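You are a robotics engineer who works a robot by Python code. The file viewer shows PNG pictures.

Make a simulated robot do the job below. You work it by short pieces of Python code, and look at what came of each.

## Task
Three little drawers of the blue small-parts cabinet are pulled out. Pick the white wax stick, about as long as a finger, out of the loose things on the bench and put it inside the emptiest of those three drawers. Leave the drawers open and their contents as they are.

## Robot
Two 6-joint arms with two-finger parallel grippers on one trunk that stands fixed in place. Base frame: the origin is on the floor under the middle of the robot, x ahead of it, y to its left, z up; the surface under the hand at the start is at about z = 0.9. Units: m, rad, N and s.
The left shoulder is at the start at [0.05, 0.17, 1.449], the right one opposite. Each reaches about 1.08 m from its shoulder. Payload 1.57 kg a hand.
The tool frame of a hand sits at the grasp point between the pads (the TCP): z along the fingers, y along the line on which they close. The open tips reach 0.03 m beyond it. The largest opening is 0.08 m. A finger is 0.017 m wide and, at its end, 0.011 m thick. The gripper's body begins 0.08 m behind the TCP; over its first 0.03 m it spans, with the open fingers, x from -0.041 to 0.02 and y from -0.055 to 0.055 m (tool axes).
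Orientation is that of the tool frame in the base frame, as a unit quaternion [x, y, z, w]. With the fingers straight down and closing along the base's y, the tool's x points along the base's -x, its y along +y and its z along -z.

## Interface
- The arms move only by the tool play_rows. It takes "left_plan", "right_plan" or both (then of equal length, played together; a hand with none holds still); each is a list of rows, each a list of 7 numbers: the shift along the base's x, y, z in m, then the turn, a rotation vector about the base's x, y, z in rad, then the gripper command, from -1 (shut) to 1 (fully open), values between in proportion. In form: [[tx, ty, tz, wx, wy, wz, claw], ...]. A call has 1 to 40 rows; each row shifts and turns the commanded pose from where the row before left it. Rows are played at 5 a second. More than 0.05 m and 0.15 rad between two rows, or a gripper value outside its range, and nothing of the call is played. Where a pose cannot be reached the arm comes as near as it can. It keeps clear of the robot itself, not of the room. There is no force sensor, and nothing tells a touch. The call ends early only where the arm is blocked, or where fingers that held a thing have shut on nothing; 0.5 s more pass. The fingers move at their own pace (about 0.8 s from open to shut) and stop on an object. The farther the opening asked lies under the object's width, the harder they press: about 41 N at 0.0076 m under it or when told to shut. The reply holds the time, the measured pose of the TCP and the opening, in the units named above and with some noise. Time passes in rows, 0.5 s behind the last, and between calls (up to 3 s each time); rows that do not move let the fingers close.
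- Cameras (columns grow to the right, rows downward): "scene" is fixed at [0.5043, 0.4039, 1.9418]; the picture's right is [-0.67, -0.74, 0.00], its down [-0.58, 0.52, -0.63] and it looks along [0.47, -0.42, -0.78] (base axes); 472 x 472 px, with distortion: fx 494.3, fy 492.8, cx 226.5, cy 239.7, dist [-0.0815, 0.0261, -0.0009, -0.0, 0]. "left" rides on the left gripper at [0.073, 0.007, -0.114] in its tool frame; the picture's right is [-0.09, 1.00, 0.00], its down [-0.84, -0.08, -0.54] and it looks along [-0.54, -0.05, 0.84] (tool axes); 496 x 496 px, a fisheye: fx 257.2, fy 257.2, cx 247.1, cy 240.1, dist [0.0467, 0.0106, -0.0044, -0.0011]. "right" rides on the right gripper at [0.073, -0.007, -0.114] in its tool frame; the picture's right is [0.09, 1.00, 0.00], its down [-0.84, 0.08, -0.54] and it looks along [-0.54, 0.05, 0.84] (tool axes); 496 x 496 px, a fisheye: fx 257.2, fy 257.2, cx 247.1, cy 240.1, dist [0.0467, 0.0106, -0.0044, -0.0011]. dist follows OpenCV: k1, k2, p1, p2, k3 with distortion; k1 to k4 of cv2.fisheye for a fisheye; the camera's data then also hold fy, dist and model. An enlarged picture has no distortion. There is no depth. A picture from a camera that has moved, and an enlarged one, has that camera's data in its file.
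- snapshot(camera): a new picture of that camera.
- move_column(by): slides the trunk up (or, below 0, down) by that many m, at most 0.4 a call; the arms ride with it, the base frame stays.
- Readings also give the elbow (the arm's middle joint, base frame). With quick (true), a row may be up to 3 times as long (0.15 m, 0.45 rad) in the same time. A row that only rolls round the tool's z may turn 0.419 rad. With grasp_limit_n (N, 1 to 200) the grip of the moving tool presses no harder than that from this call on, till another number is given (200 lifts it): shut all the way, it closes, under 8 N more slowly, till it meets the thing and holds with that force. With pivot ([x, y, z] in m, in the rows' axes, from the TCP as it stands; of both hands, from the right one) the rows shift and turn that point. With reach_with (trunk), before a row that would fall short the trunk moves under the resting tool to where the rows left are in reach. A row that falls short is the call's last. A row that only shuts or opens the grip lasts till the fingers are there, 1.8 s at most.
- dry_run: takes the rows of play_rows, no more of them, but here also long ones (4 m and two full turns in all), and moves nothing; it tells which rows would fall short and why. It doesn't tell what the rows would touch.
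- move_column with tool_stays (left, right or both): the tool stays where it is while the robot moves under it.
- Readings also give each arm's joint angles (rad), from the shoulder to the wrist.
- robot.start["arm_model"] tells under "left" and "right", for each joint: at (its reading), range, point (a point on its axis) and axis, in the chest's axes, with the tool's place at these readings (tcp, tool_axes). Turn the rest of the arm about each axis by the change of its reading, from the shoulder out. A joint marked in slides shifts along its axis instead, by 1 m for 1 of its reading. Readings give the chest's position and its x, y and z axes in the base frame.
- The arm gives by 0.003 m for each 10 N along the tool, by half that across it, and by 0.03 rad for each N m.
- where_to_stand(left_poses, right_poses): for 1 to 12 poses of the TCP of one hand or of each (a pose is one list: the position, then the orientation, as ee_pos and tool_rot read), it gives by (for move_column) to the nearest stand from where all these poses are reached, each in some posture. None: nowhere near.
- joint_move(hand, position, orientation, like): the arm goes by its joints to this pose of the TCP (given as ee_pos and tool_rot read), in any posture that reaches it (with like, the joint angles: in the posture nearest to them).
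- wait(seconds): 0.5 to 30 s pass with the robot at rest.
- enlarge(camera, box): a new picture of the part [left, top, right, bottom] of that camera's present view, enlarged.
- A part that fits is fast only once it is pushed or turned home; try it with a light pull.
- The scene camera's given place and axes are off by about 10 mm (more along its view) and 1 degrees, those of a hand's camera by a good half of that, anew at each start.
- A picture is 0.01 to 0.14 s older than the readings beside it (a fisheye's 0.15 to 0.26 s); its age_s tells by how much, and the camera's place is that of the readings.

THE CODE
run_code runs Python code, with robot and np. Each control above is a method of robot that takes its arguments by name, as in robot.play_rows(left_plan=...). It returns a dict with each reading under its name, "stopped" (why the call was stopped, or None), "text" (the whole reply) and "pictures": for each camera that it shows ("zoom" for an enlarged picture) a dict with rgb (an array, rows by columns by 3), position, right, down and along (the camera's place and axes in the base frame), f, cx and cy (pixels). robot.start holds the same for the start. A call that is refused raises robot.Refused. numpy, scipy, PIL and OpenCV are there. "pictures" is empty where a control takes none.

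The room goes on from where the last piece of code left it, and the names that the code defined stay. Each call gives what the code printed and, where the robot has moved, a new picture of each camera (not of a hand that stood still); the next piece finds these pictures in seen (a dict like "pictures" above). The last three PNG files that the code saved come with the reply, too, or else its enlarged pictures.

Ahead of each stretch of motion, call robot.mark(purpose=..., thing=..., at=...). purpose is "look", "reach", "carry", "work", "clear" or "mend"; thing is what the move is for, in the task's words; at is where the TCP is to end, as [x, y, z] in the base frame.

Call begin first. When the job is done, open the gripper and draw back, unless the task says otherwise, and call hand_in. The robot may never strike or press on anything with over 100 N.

Request:
begin()

```text
The code runs in /workdir/runs/start0.
t: 0.0
left_ee_pos: [0.7935, 0.17, 1.2271]
left_tool_rot: [0.002, 1.0, 0.0, 0.0]
left_gripper_width: 0.0804
left_joint angles: [0.0, 0.0, 0.162, 0.18, 0.0, -1.569, -0.003]
left_elbow: [0.6905, 0.1714, 1.451]
right_ee_pos: [0.7934, -0.1698, 1.2268]
right_tool_rot: [0.0, 1.0, 0.001, 0.0]
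right_gripper_width: 0.0799
right_joint angles: [0.0, 0.0, 0.161, 0.182, 0.0, -1.571, 0.0]
right_elbow: [0.6952, -0.1699, 1.449]
trunk travel left (down, up): [-0.954, 0.016]
chest position: [0.0018, 0.0008, 1.4477]
chest axes: [[1.0, 0.0, -0.0018], [0.0, 1.0, 0.0], [0.0018, 0.0, 1.0]]
at 0 s; pictures: scene, right, left
```

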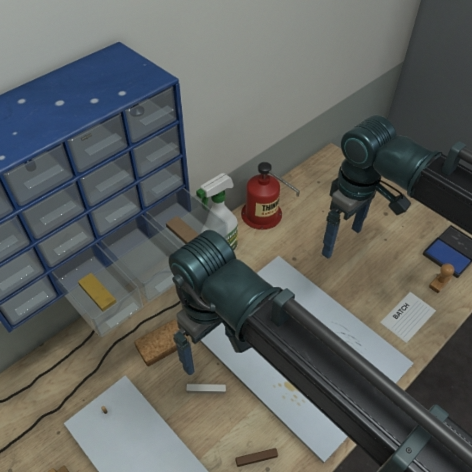

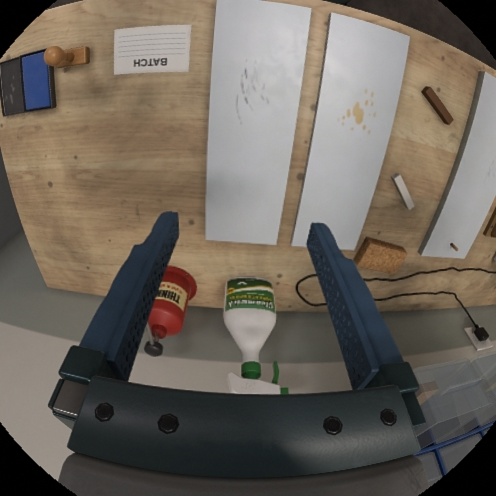

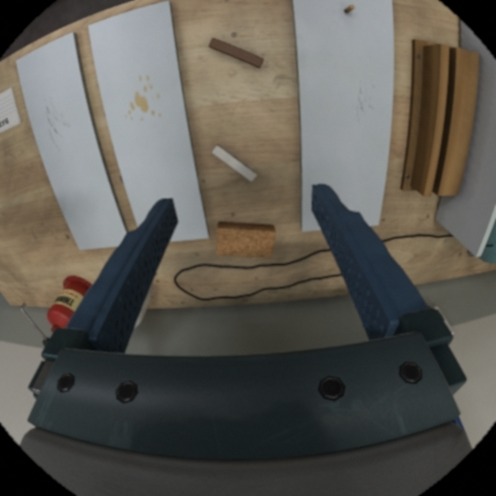

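```python
from PIL import Image
print(robot.start.keys())
for k,v in robot.start['pictures'].items():
    print(k,{a:b for a,b in v.items() if a!='rgb'})
print(robot.start['arm_model'])
z1=robot.enlarge(camera='scene',box=[40,170,220,350])
z2=robot.enlarge(camera='scene',box=[150,340,290,472])
z3=robot.enlarge(camera='left',box=[185,115,285,215])
for z in (z1,z2,z3):
    print({a:b for a,b in z['pictures']['zoom'].items() if a!='rgb'}, z['pictures']['zoom']['rgb'].shape)
```

```text
dict_keys(['stopped', 'text', 't', 'left_ee_pos', 'left_tool_rot', 'left_gripper_width', 'left_joint angles', 'left_elbow', 'right_ee_pos', 'right_tool_rot', 'right_gripper_width', 'right_joint angles', 'right_elbow', 'trunk travel left (down, up)', 'chest position', 'chest axes', 'pictures', 'arm_model'])
scene {'position': array([0.5043, 0.4039, 1.9418]), 'right': array([-0.6719, -0.7406,  0.    ]), 'down': array([-0.5757,  0.5223, -0.6292]), 'along': array([ 0.466 , -0.4228, -0.7773]), 'f': 494.3, 'cx': 226.5, 'cy': 239.7, 'fy': 492.8, 'dist': array([-0.0815,  0.0261, -0.0009, -0.    ,  0.    ]), 'model': 'radial', 'age_s': 0.132}
right {'position': array([ 0.7209, -0.1761,  1.3406]), 'right': array([-0.0921,  0.9958,  0.0019]), 'down': array([0.8373, 0.0764, 0.5415]), 'along': array([ 0.539 ,  0.0515, -0.8407]), 'f': 257.2, 'cx': 247.1, 'cy': 240.1, 'fy': 257.2, 'dist': array([ 0.0467,  0.0106, -0.0044, -0.0011]), 'model': 'fisheye', 'age_s': 0.195}
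left {'position': array([0.7204, 0.1776, 1.3401]), 'right': array([ 0.0945,  0.9955, -0.0012]), 'down': array([ 0.8368, -0.0789,  0.5418]), 'along': array([ 0.5393, -0.0522, -0.8406]), 'f': 257.2, 'cx': 247.1, 'cy': 240.1, 'fy': 257.2, 'dist': array([ 0.0467,  0.0106, -0.0044, -0.0011]), 'model': 'fisheye', 'age_s': 0.166}
{'left': {'at': [0.00052, 0.0, 0.16232, 0.1789, 0.00035, -1.5694, -0.00279], 'range': [[-1.8675, 1.8675], [0.0, 0.0], [0.0, 0.24435], [0.0, 0.24435], [-2.86234, 2.86234], [-2.00713, 2.00713], [-3.00197, 3.00197]], 'point': [[0.0476, 0.17, -0.1092], [0.0474, 0.17, 0.0008], [0.4898, 0.1702, 0.0016], [0.6888, 0.1703, 0.002], [0.6888, 0.1703, 0.002], [0.7888, 0.1704, 0.0021], [0.789, 0.1704, -0.0629]], 'axis': [[-0.0018, 0.0, 1.0], [0.0, 0.0, 0.0], [1.0, 0.0006, 0.0018], [1.0, 0.0006, 0.0018], [-1.0, -0.0006, -0.0018], [0.0005, -1.0, 0.0003], [-0.0032, 0.0003, 1.0]], 'slides': [False, False, True, True, False, False, False], 'tcp': [0.7895, 0.1703, -0.2179], 'tool_axes': [[-1.0, 0.0022, -0.0032], [0.0023, 1.0, -0.0003], [0.0032, -0.0003, -1.0]]}, 'right': {'at': [0.0, 0.00017, 0.16057, 0.18082, 0.0, -1.5701, 0.0], 'range': [[-1.8675, 1.8675], [0.0, 0.0], [0.0, 0.24435], [0.0, 0.24435], [-2.86234, 2.86234], [-2.00713, 2.00713], [-3.00197, 3.00197]], 'point': [[0.0476, -0.17, -0.1092], [0.0474, -0.17, 0.0008], [0.488, -0.17, 0.0016], [0.6889, -0.17, 0.002], [0.6889, -0.17, 0.002], [0.7889, -0.17, 0.0021], [0.789, -0.17, -0.0629]], 'axis': [[0.0018, 0.0, -1.0], [0.0, 0.0, 0.0], [1.0, 0.0, 0.0018], [1.0, 0.0, 0.0018], [1.0, 0.0, 0.0018], [0.0, -1.0, 0.0], [0.0025, 0.0, -1.0]], 'slides': [False, False, True, True, False, False, False], 'tcp': [0.7894, -0.17, -0.2179], 'tool_axes': [[-1.0, 0.0, -0.0025], [0.0, 1.0, 0.0], [0.0025, 0.0, -1.0]]}}
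{'position': array([0.5043, 0.4039, 1.9418]), 'right': array([-0.6719, -0.7406,  0.    ]), 'down': array([-0.5757,  0.5223, -0.6292]), 'along': array([ 0.466 , -0.4228, -0.7773]), 'f': 1273.3, 'cx': 488.2, 'cy': 182.1, 'age_s': 0.132} (472, 472, 3)
{'position': array([0.5043, 0.4039, 1.9418]), 'right': array([-0.6719, -0.7406,  0.    ]), 'down': array([-0.5757,  0.5223, -0.6292]), 'along': array([ 0.466 , -0.4228, -0.7773]), 'f': 1633.3, 'cx': 257.9, 'cy': -324.0, 'age_s': 0.132} (472, 472, 3)
{'position': array([0.7204, 0.1776, 1.3401]), 'right': array([ 0.0945,  0.9955, -0.0012]), 'down': array([ 0.8368, -0.0789,  0.5418]), 'along': array([ 0.5393, -0.0522, -0.8406]), 'f': 1144.8, 'cx': 307.8, 'cy': 608.0, 'age_s': 0.166} (496, 496, 3)
at 0 s; pictures: 002_zoom.png, 003_zoom.png, 004_zoom.png
```

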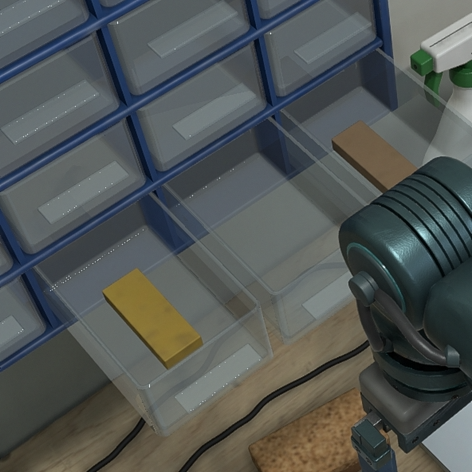

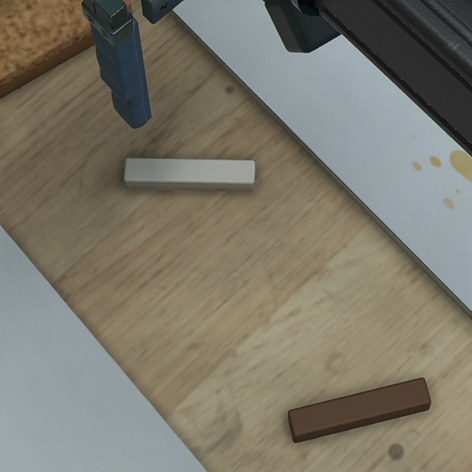

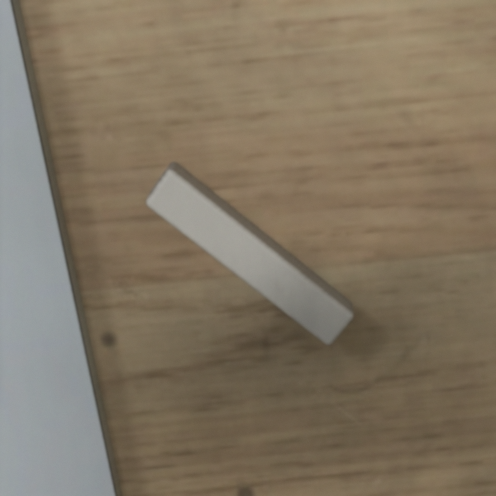

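```python
import cv2
def ray(p,u,v):
    if p.get('model')=='fisheye':
        K=np.array([[p['f'],0,p['cx']],[0,p['fy'],p['cy']],[0,0,1]])
        x,y=cv2.fisheye.undistortPoints(np.array([[[u,v]]],float),K,np.array(p['dist'],float))[0,0]
    elif p.get('model')=='radial':
        K=np.array([[p['f'],0,p['cx']],[0,p['fy'],p['cy']],[0,0,1]])
        x,y=cv2.undistortPoints(np.array([[[u,v]]],float),K,np.array(p['dist'],float))[0,0]
    else:
        x=(u-p['cx'])/p['f'];y=(v-p['cy'])/p['f']
    d=x*np.array(p['right'])+y*np.array(p['down'])+np.array(p['along'])
    return np.array(p['position']),d/np.linalg.norm(d)
def onz(p,u,v,z):
    o,d=ray(p,u,v);return o+d*(z-o[2])/d[2]
def tri(*obs):
    A=np.zeros((3,3));b=np.zeros(3);R=[]
    for p,u,v in obs:
        o,d=ray(p,u,v);M=np.eye(3)-np.outer(d,d);A+=M;b+=M@o;R.append((o,M))
    X=np.linalg.solve(A,b)
    return X,[np.linalg.norm(M@(X-o)) for o,M in R]
def proj(p,X):
    X=np.atleast_2d(X)-np.array(p['position'])
    C=np.stack([X@np.array(p['right']),X@np.array(p['down']),X@np.array(p['along'])],1)
    if p.get('model')=='fisheye':
        K=np.array([[p['f'],0,p['cx']],[0,p['fy'],p['cy']],[0,0,1]])
        return cv2.fisheye.projectPoints(C[None],np.zeros(3),np.zeros(3),K,np.array(p['dist'],float))[0][0]
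    if p.get('model')=='radial':
        K=np.array([[p['f'],0,p['cx']],[0,p['fy'],p['cy']],[0,0,1]])
        return cv2.projectPoints(C,np.zeros(3),np.zeros(3),K,np.array(p['dist'],float))[0][:,0]
    return C[:,:2]/C[:,2:]*p['f']+[p['cx'],p['cy']]
np.set_printoptions(precision=4,suppress=True)
S0=robot.start['pictures']
Z1,Z2,Z3=[z['pictures']['zoom'] for z in (z1,z2,z3)]
Z4=robot.enlarge(camera='right',box=[365,155,440,230])['pictures']['zoom']
Z5=robot.enlarge(camera='right',box=[376,330,496,496])['pictures']['zoom']
Z6=robot.enlarge(camera='scene',box=[0,236,236,472])['pictures']['zoom']
print(tri((Z2,125,169),(Z3,342,331)),tri((Z2,255,172),(Z3,158,185)))
```

```text
(array([0.8882, 0.176 , 0.8658]), [np.float64(0.0019030675792704318), np.float64(0.001903067579270428)]) (array([0.8208, 0.1127, 0.8798]), [np.float64(0.005019620708820851), np.float64(0.005019620708820943)])
at 0 s; pictures: 005_zoom.png, 006_zoom.png, 007_zoom.png
```

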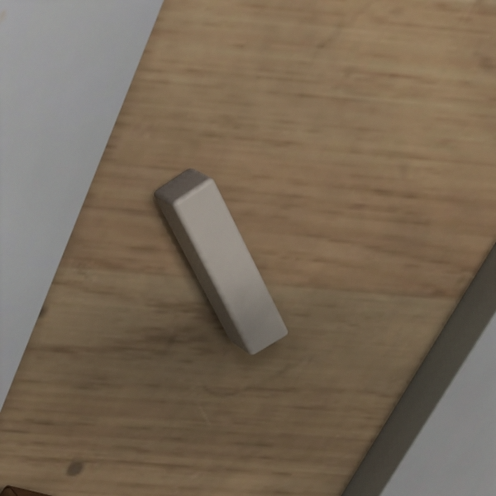

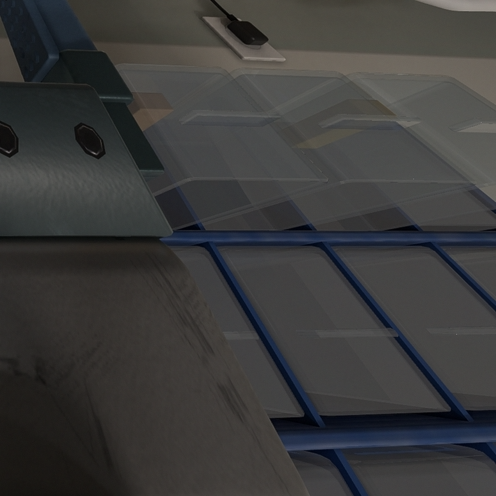

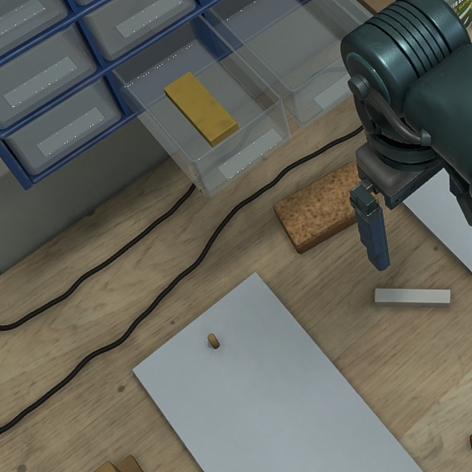

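```python
L=[(171,168),(147,203),(331,345),(354,315)]
Rr=[(211,179),(174,203),(253,353),(288,333)]
Sc=[(255,183),(254,161),(126,159),(124,181)]
for a,b,c in zip(L,Rr,Sc):
    X,e=tri((Z3,*a),(Z4,*b));print(X,np.array(e), tri((Z3,*a),(Z4,*b),(Z2,*c))[0], proj(Z2,X),c)
def save(p,name,s=2):
    im=Image.fromarray(p['rgb']);im=im.resize((im.width*s,im.height*s),Image.LANCZOS);im.save(name)
Z7=robot.enlarge(camera='scene',box=[90,200,190,300])['pictures']['zoom']
Z8=robot.enlarge(camera='right',box=[406,350,486,430])['pictures']['zoom']
save(Z7,'a.png');save(Z1,'b.png')
def boost(p,name,s=2,lo=1,hi=99):
    a=p['rgb'].astype(float);l,h=np.percentile(a,[lo,hi]);a=np.clip((a-l)/(h-l),0,1)*255
    im=Image.fromarray(a.astype('uint8'));im.resize((im.width*s,im.height*s),Image.LANCZOS).save(name)
boost(Z5,'c.png')
```

```text
[0.8119 0.1205 0.9196] [0.0086 0.0086] [0.8124 0.1246 0.9118] [[262.8881 167.1719]] (255, 183)
[0.8223 0.1102 0.9201] [0.0081 0.0081] [0.8233 0.1145 0.9118] [[263.838  145.1568]] (254, 161)
[0.881  0.1712 0.9179] [0.0075 0.0075] [0.8825 0.176  0.9096] [[134.5869 142.8813]] (126, 159)
[0.8705 0.1808 0.9183] [0.008 0.008] [0.872  0.1862 0.9093] [[133.467  163.6493]] (124, 181)
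at 0 s; pictures: a.png, b.png, c.png
```

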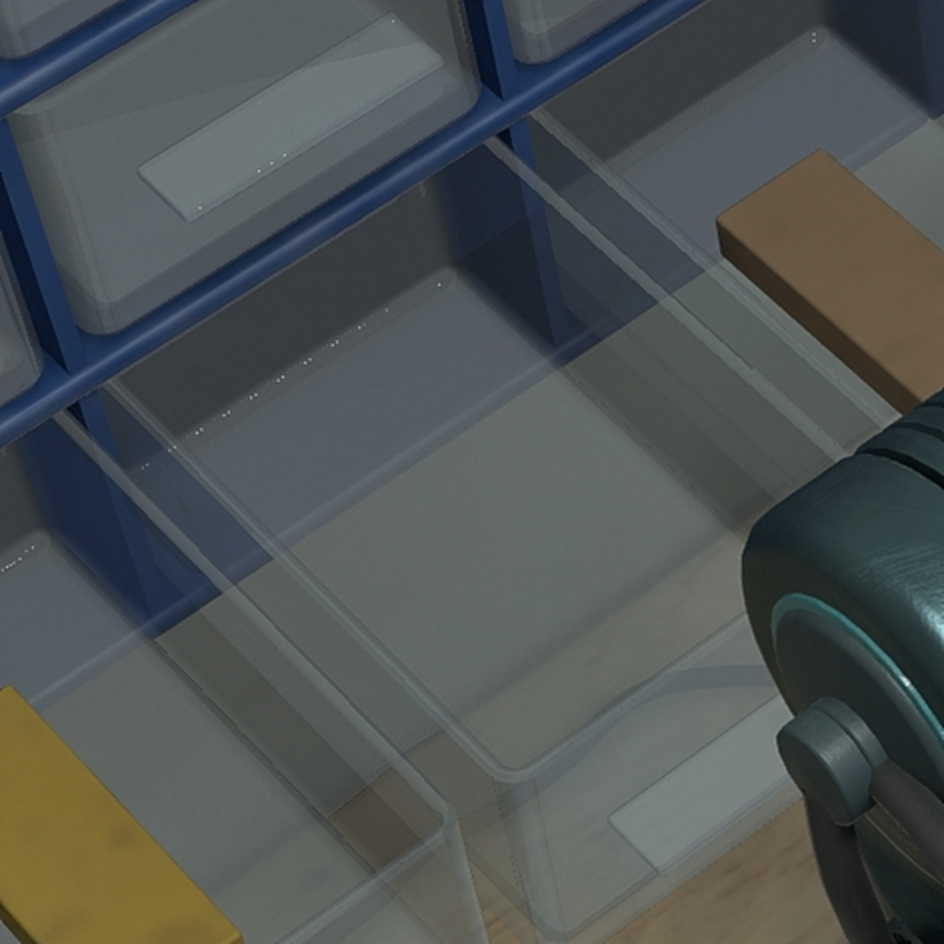

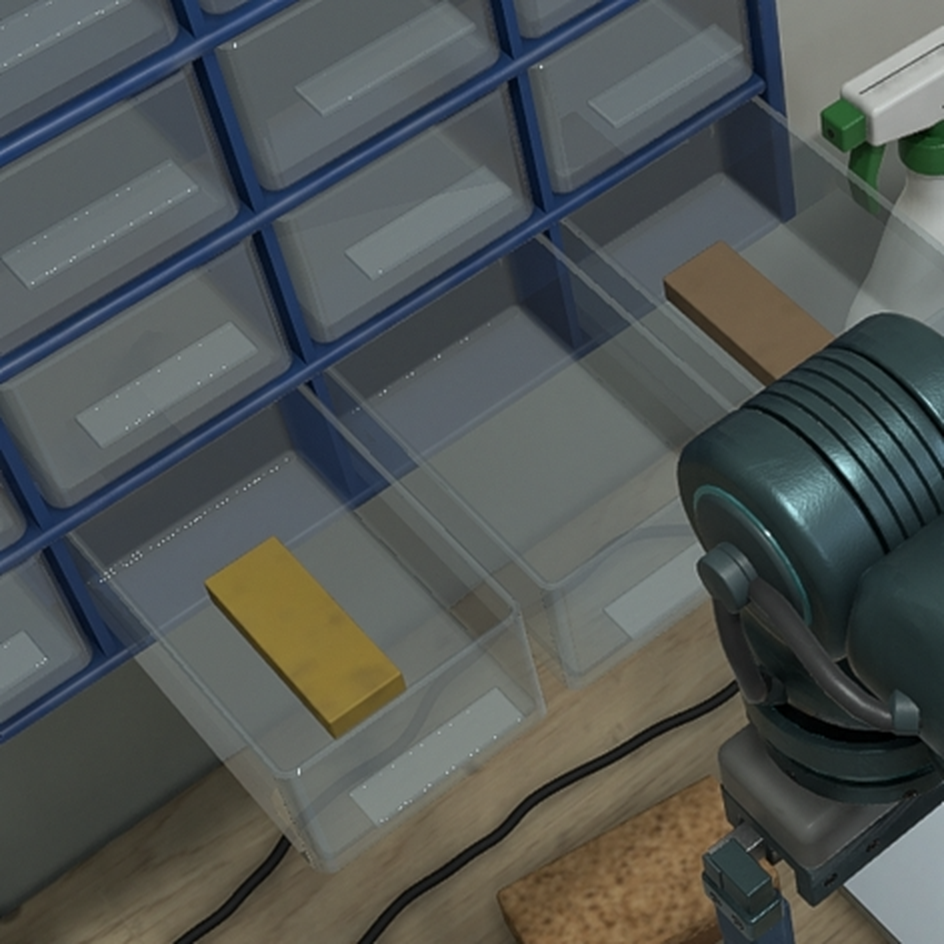

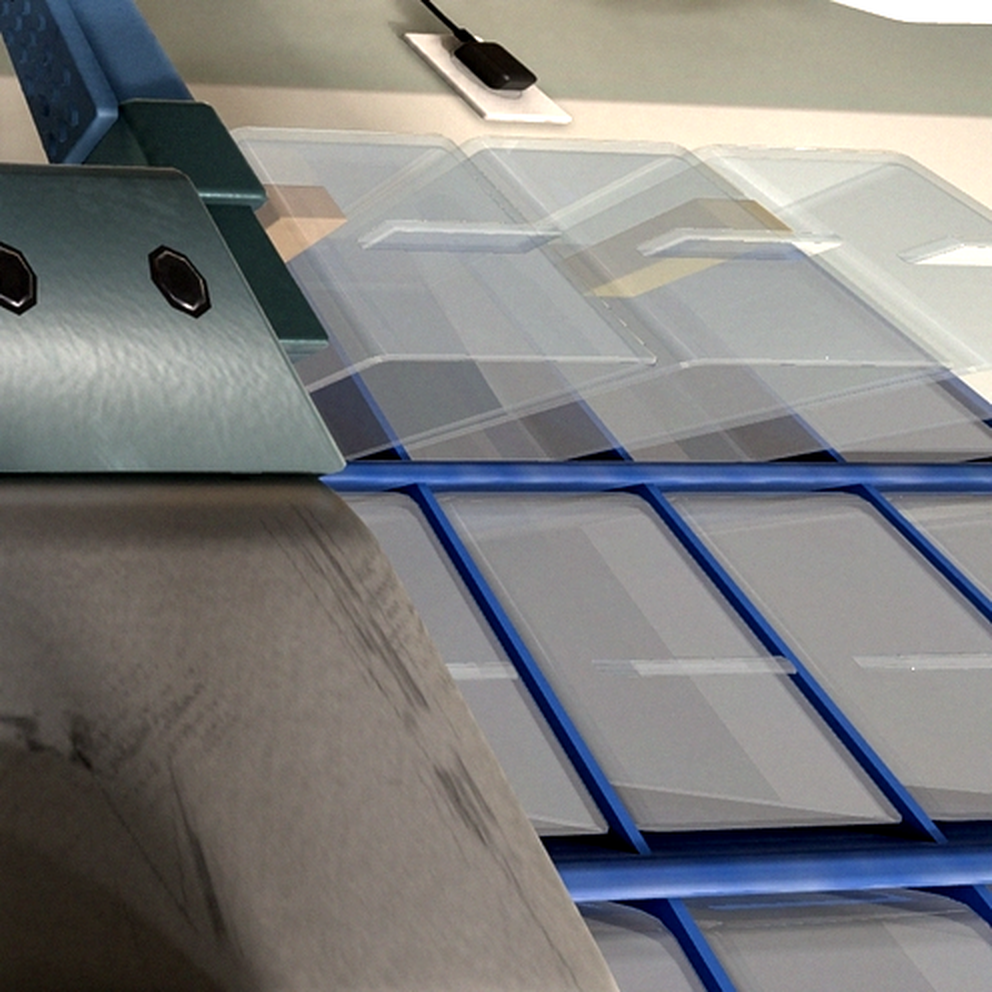

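```python
pairs={'div1':((425,487),(548,207)),'div2':((652,487),(305,362)),'div3':((870,487),(43,530)),'mid_lft':((950,367),(550,587)),'mid_lfb':((685,147),(572,688))}
for k,(c,b) in pairs.items():
    X,e=tri((Z5,c[0]/2,c[1]/2),(Z1,b[0]/2,b[1]/2));print(k,X,np.array(e))
for k in ('scene','left','right'):
    save(S0[k],k+'.png',3)
```

```text
div1 [1.0451 0.1115 1.3007] [0.0067 0.0067]
div2 [1.0451 0.2105 1.2995] [0.0075 0.0075]
div3 [1.0435 0.3079 1.299 ] [0.0077 0.0077]
mid_lft [0.9252 0.2023 1.2899] [0.0066 0.0066]
mid_lfb [0.9252 0.2032 1.2298] [0.0055 0.0055]
at 0 s; pictures: scene.png, left.png, right.png
```

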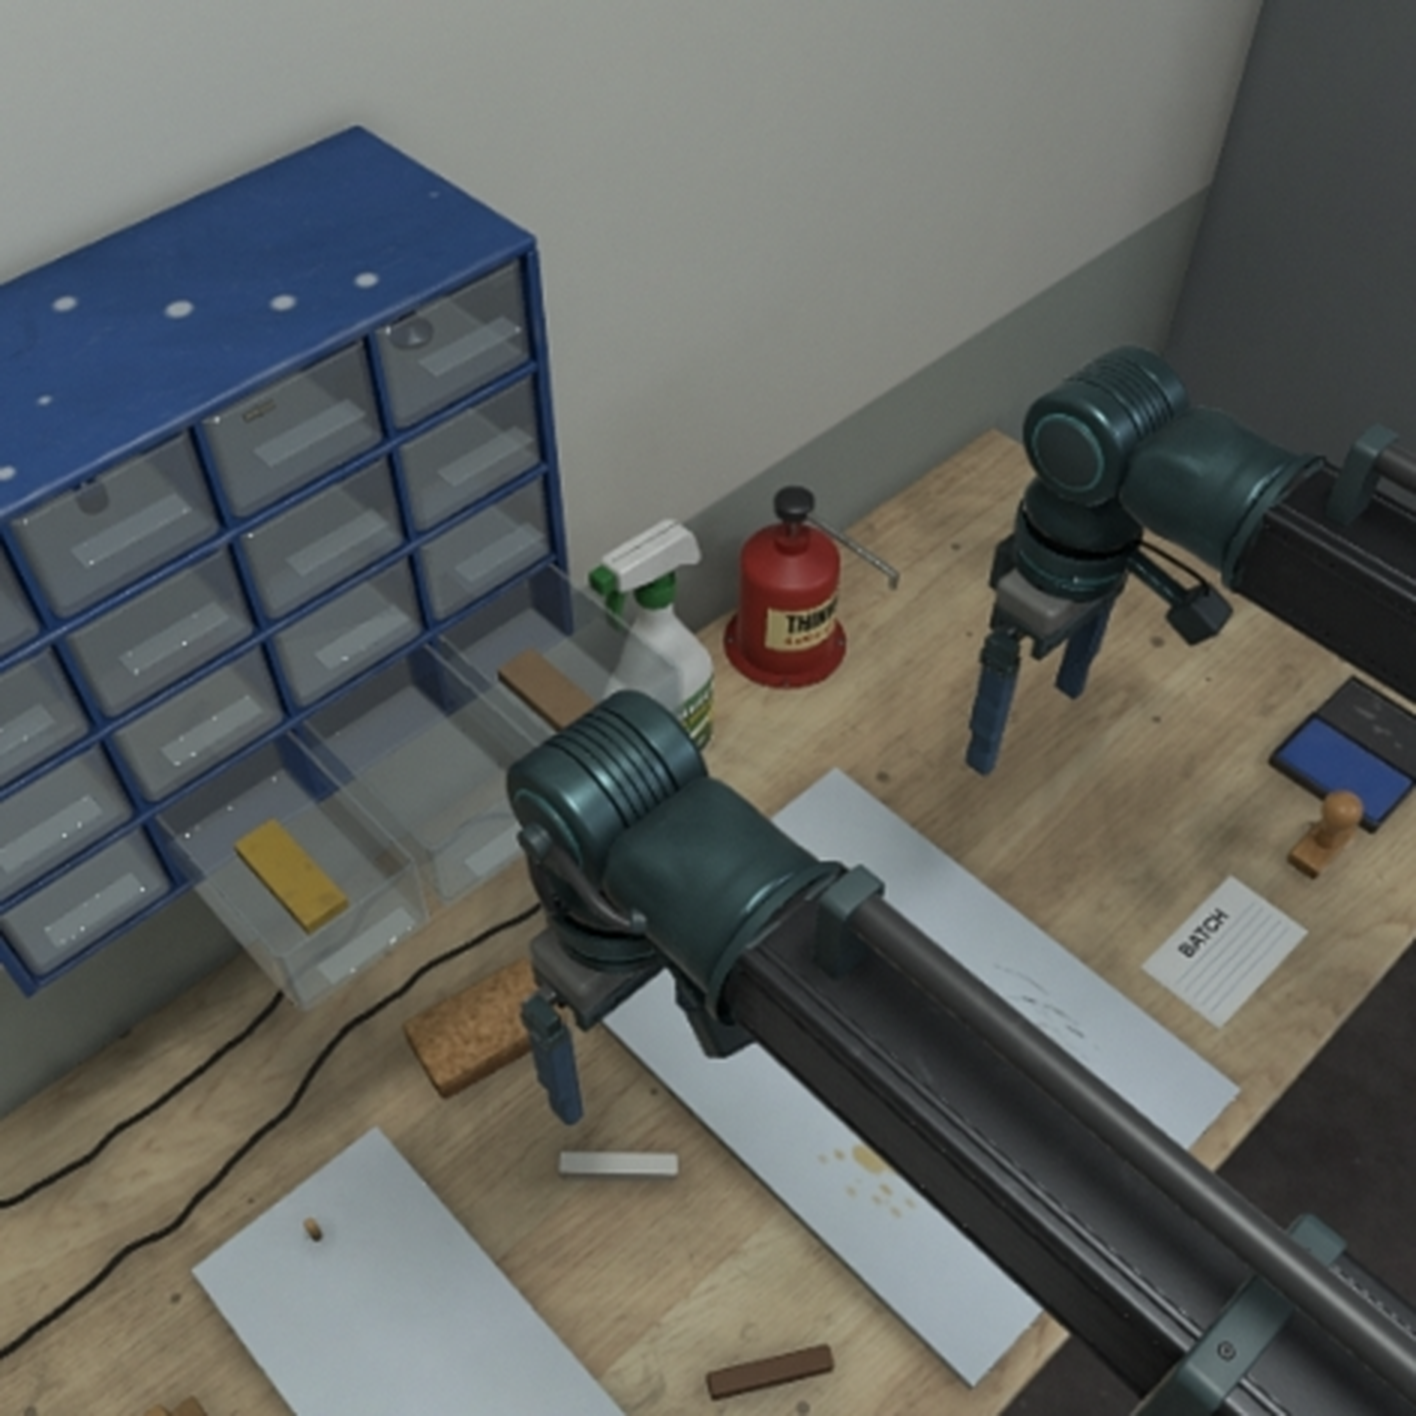

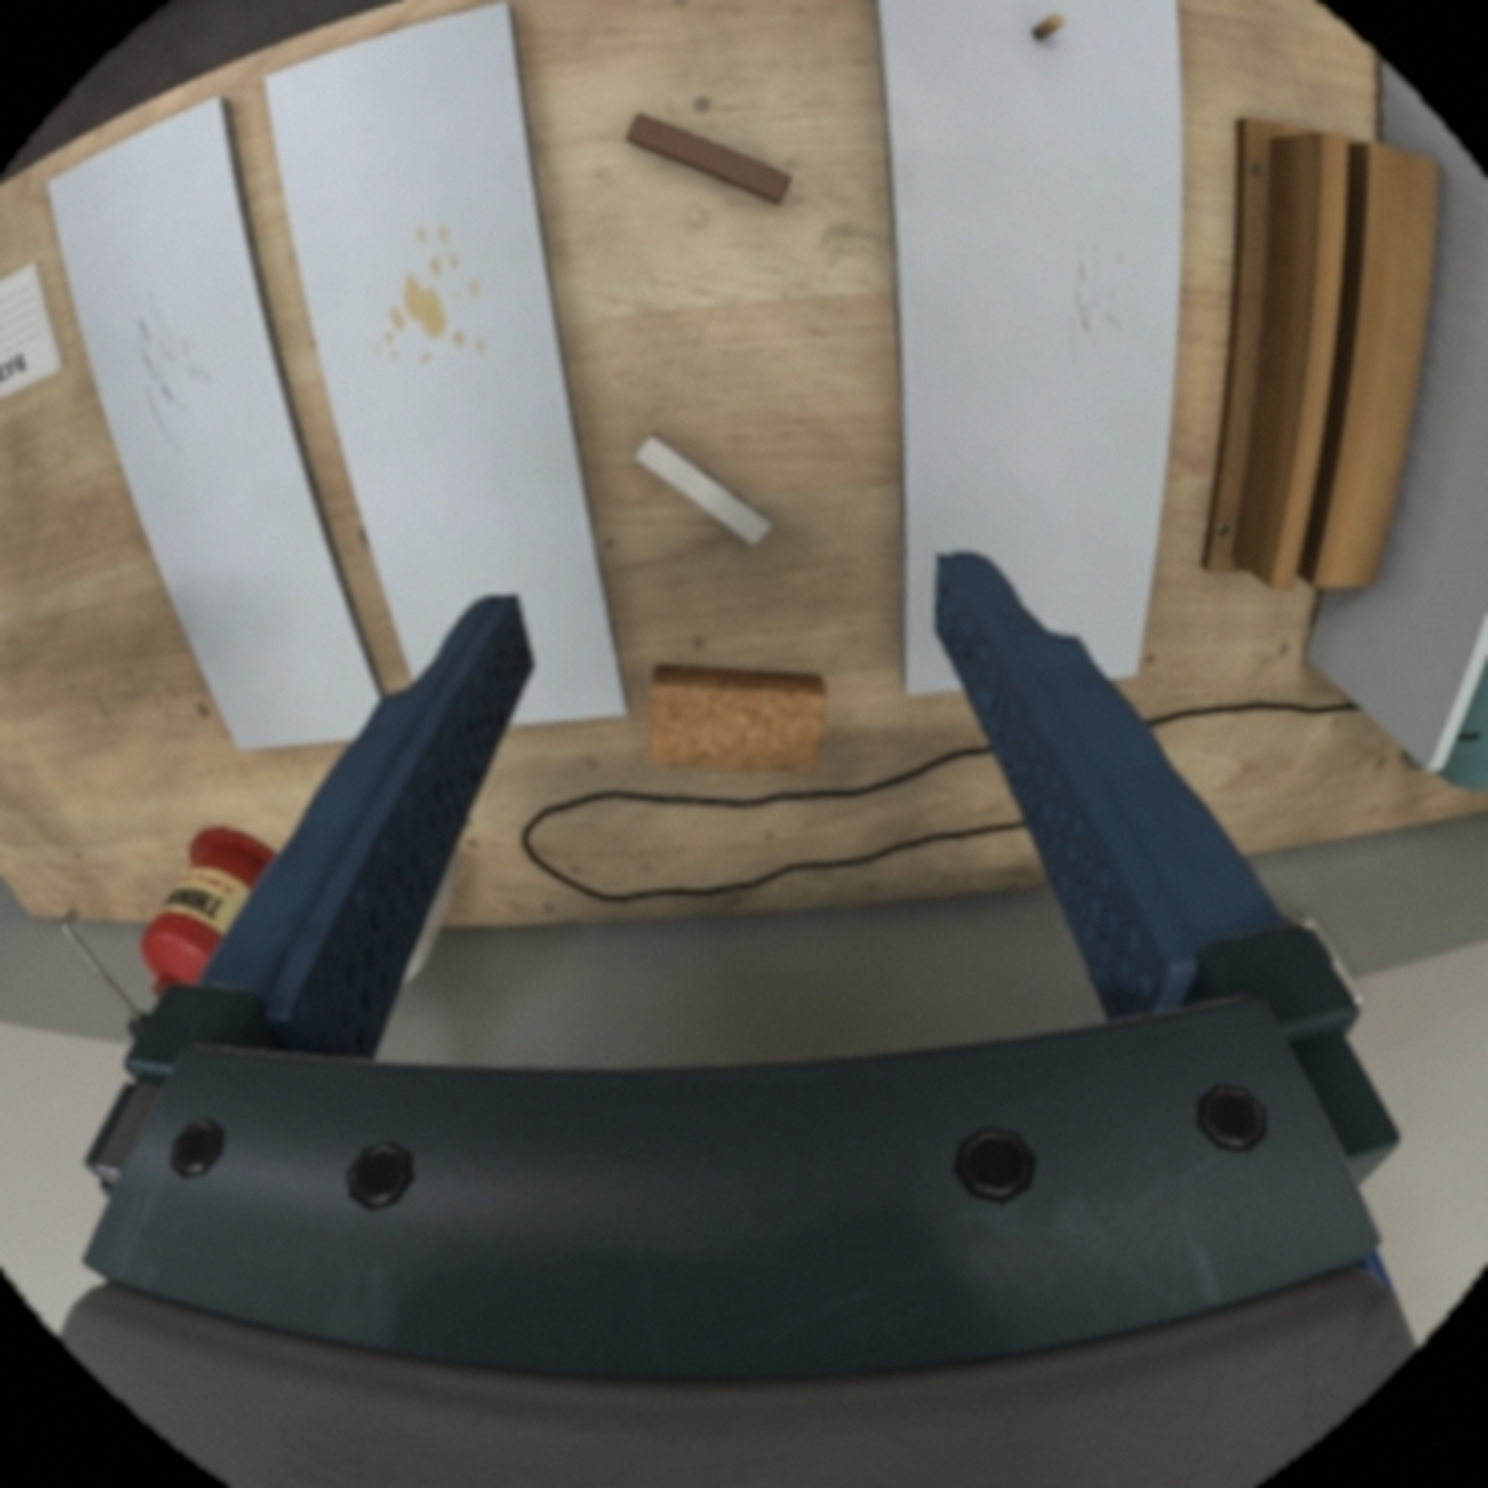

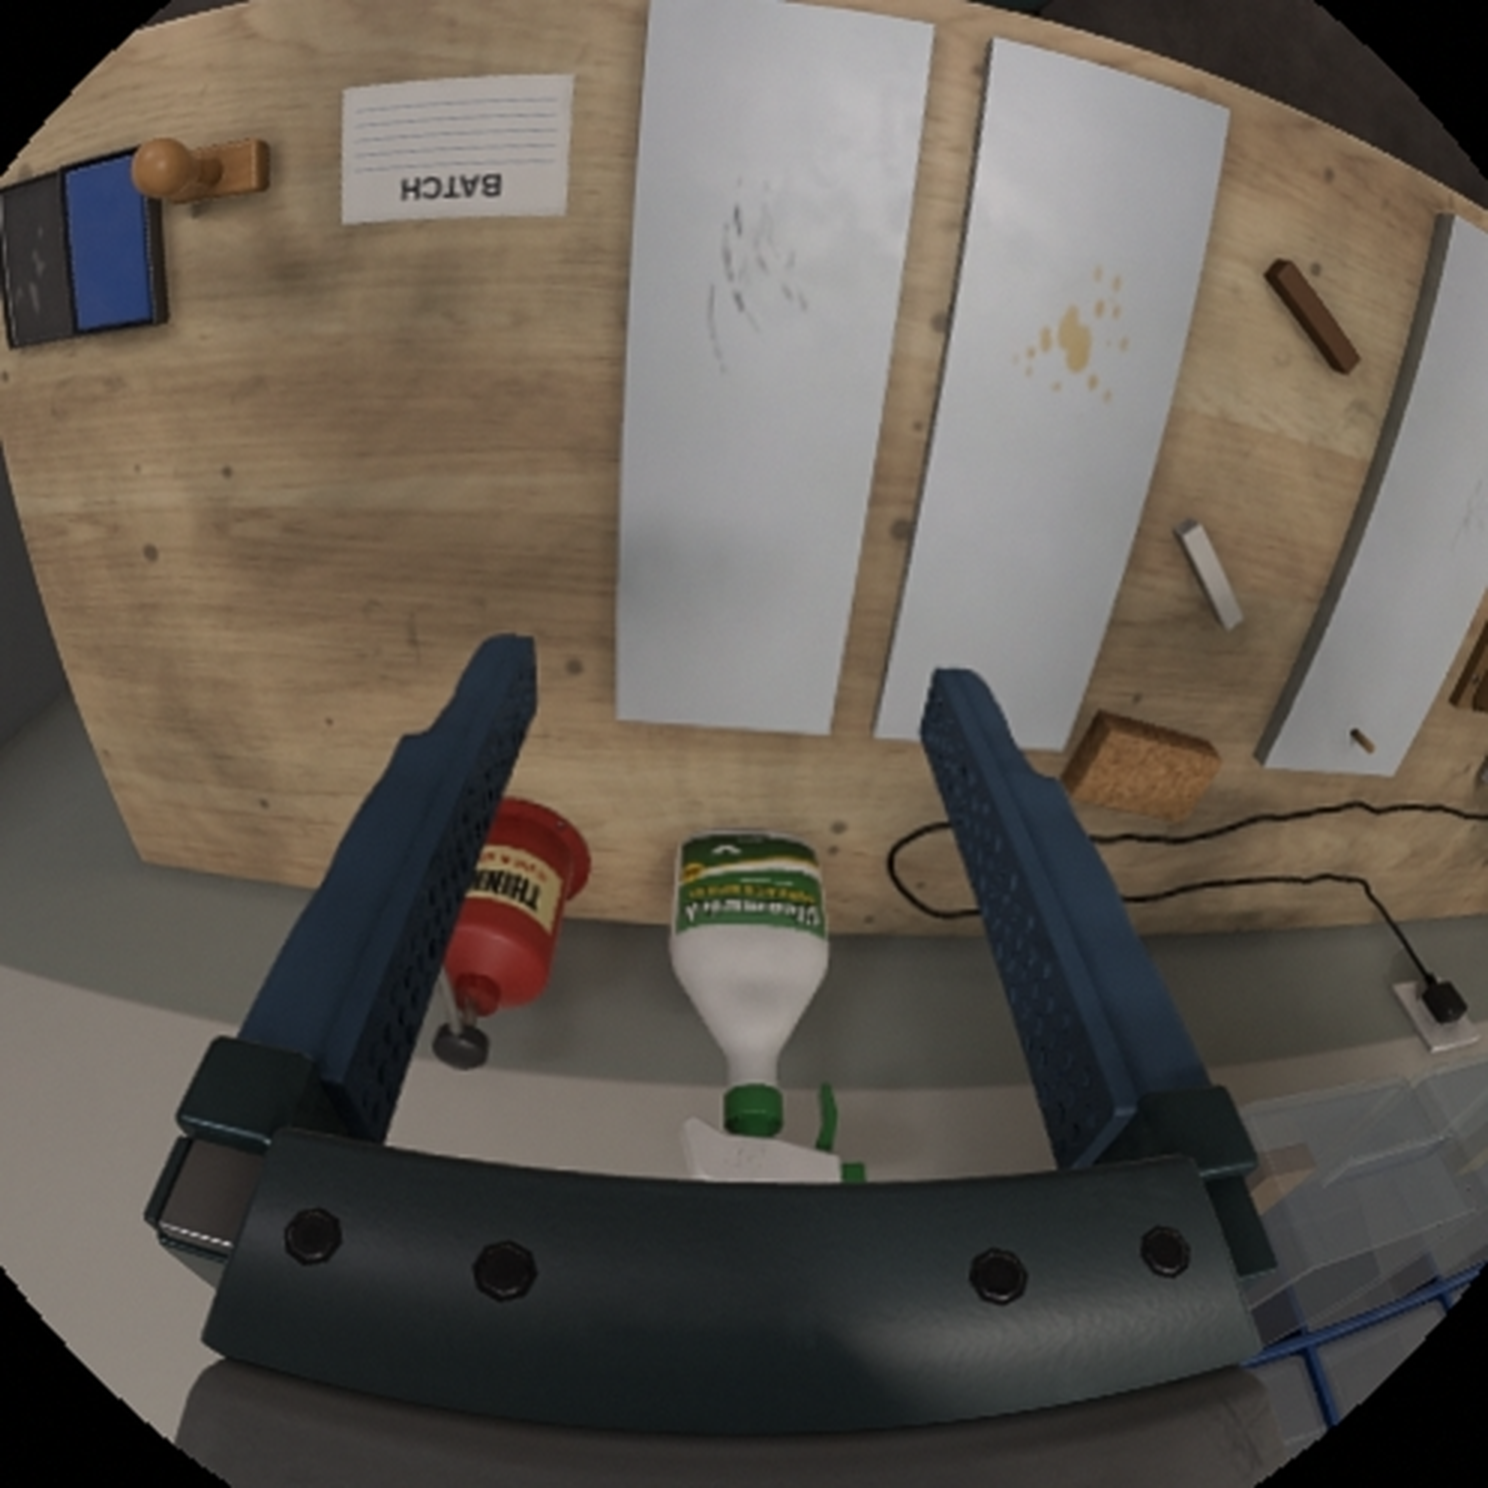

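```python
r=robot.dry_run(left_plan=[[0,0,-0.03,0,0,0,1]]*10);print(r['text'])
r=robot.dry_run(left_plan=[[0,0,-0.03,0,0,0,1]]*10,right_plan=[[0,0,-0.03,0,0,0,1]]*10);print(r['text'])
r=robot.dry_run(left_plan=[[0,0,0,0,-0.1,0,1]]*10);print(r['text'])
from scipy.spatial.transform import Rotation as Rot
Rd=Rot.from_quat([0,1,0,0])
def ori(yaw,tilt): return Rot.from_euler('z',yaw,degrees=True)*Rot.from_euler('y',-tilt,degrees=True)*Rd
print(ori(46,25).as_matrix())
r=robot.where_to_stand(left_poses=[[0.84,0.14,0.935,*ori(46,25).as_quat()]]);print(r['text'])
r=robot.where_to_stand(left_poses=[[0.97,0.16,1.27,*ori(0,25).as_quat()]]);print(r['text'])
```

```text
left hand would fall short: row 1, 2, 3, 4, 5, 6, 7, 8, 9, 10 (row 1: the arm can't take that pose from this posture; short by 0.03 m and 0.0 rad; the last pose is in reach with the trunk moved by -0.3 m; with reach_with the robot looks for a place from which the rows are in reach)
left hand would fall short: row 1, 2, 3, 4, 5, 6, 7, 8, 9, 10 (row 1: the arm can't take that pose from this posture; short by 0.03 m and 0.0 rad; the last pose is in reach with the trunk moved by -0.3 m; with reach_with the robot looks for a place from which the rows are in reach)
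right hand would fall short: row 1, 2, 3, 4, 5, 6, 7, 8, 9, 10 (row 1: the arm can't take that pose from this posture; short by 0.03 m and 0.0 rad; the last pose is in reach with the trunk moved by -0.3 m; with reach_with the robot looks for a place from which the rows are in reach)
left hand would fall short: row 2, 3, 4, 5, 6, 7, 8, 9, 10 (row 2: the arm can't take that pose from this posture; short by 0.002 m and 0.052 rad; the last pose is in reach with the trunk moved by -0.1 m; with reach_with the robot looks for a place from which the rows are in reach)
[[-0.6296 -0.7193  0.2936]
 [-0.6519  0.6947  0.304 ]
 [-0.4226  0.     -0.9063]]
by: None
by: None
at 0 s; pictures: scene
```

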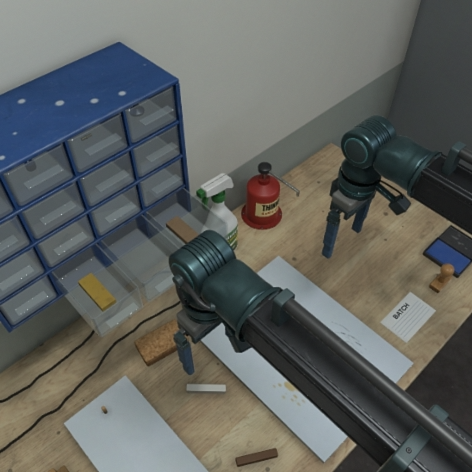

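```python
ZF=robot.enlarge(camera='left',box=[140,110,350,320])['pictures']['zoom']
ZG=robot.enlarge(camera='right',box=[140,120,350,330])['pictures']['zoom']
ZH=robot.enlarge(camera='scene',box=[305,185,385,265])['pictures']['zoom']
def tool2base(r,h,P):
    return Rot.from_quat(r[h+'_tool_rot']).apply(P)+np.array(r[h+'_ee_pos'])
def overlay(p,X,name,s=2):
    im=np.array(Image.fromarray(p['rgb']).resize((p['rgb'].shape[1]*s,p['rgb'].shape[0]*s),Image.LANCZOS))
    for u,v in proj(p,X):
        cv2.circle(im,(int(round((u+.5)*s-.5)),int(round((v+.5)*s-.5))),2,(255,0,0),-1)
    Image.fromarray(im).save(name)
tips=np.array([[x,y,0.03] for y in(-.051,-.04,.04,.051) for x in (.0085,-.0085)])
overlay(ZF,tool2base(robot.start,'left',tips),'a.png')
overlay(ZG,tool2base(robot.start,'right',tips),'b.png')
overlay(ZH,tool2base(robot.start,'right',tips),'c.png')
```

```text
at 0 s; pictures: a.png, b.png, c.png
```

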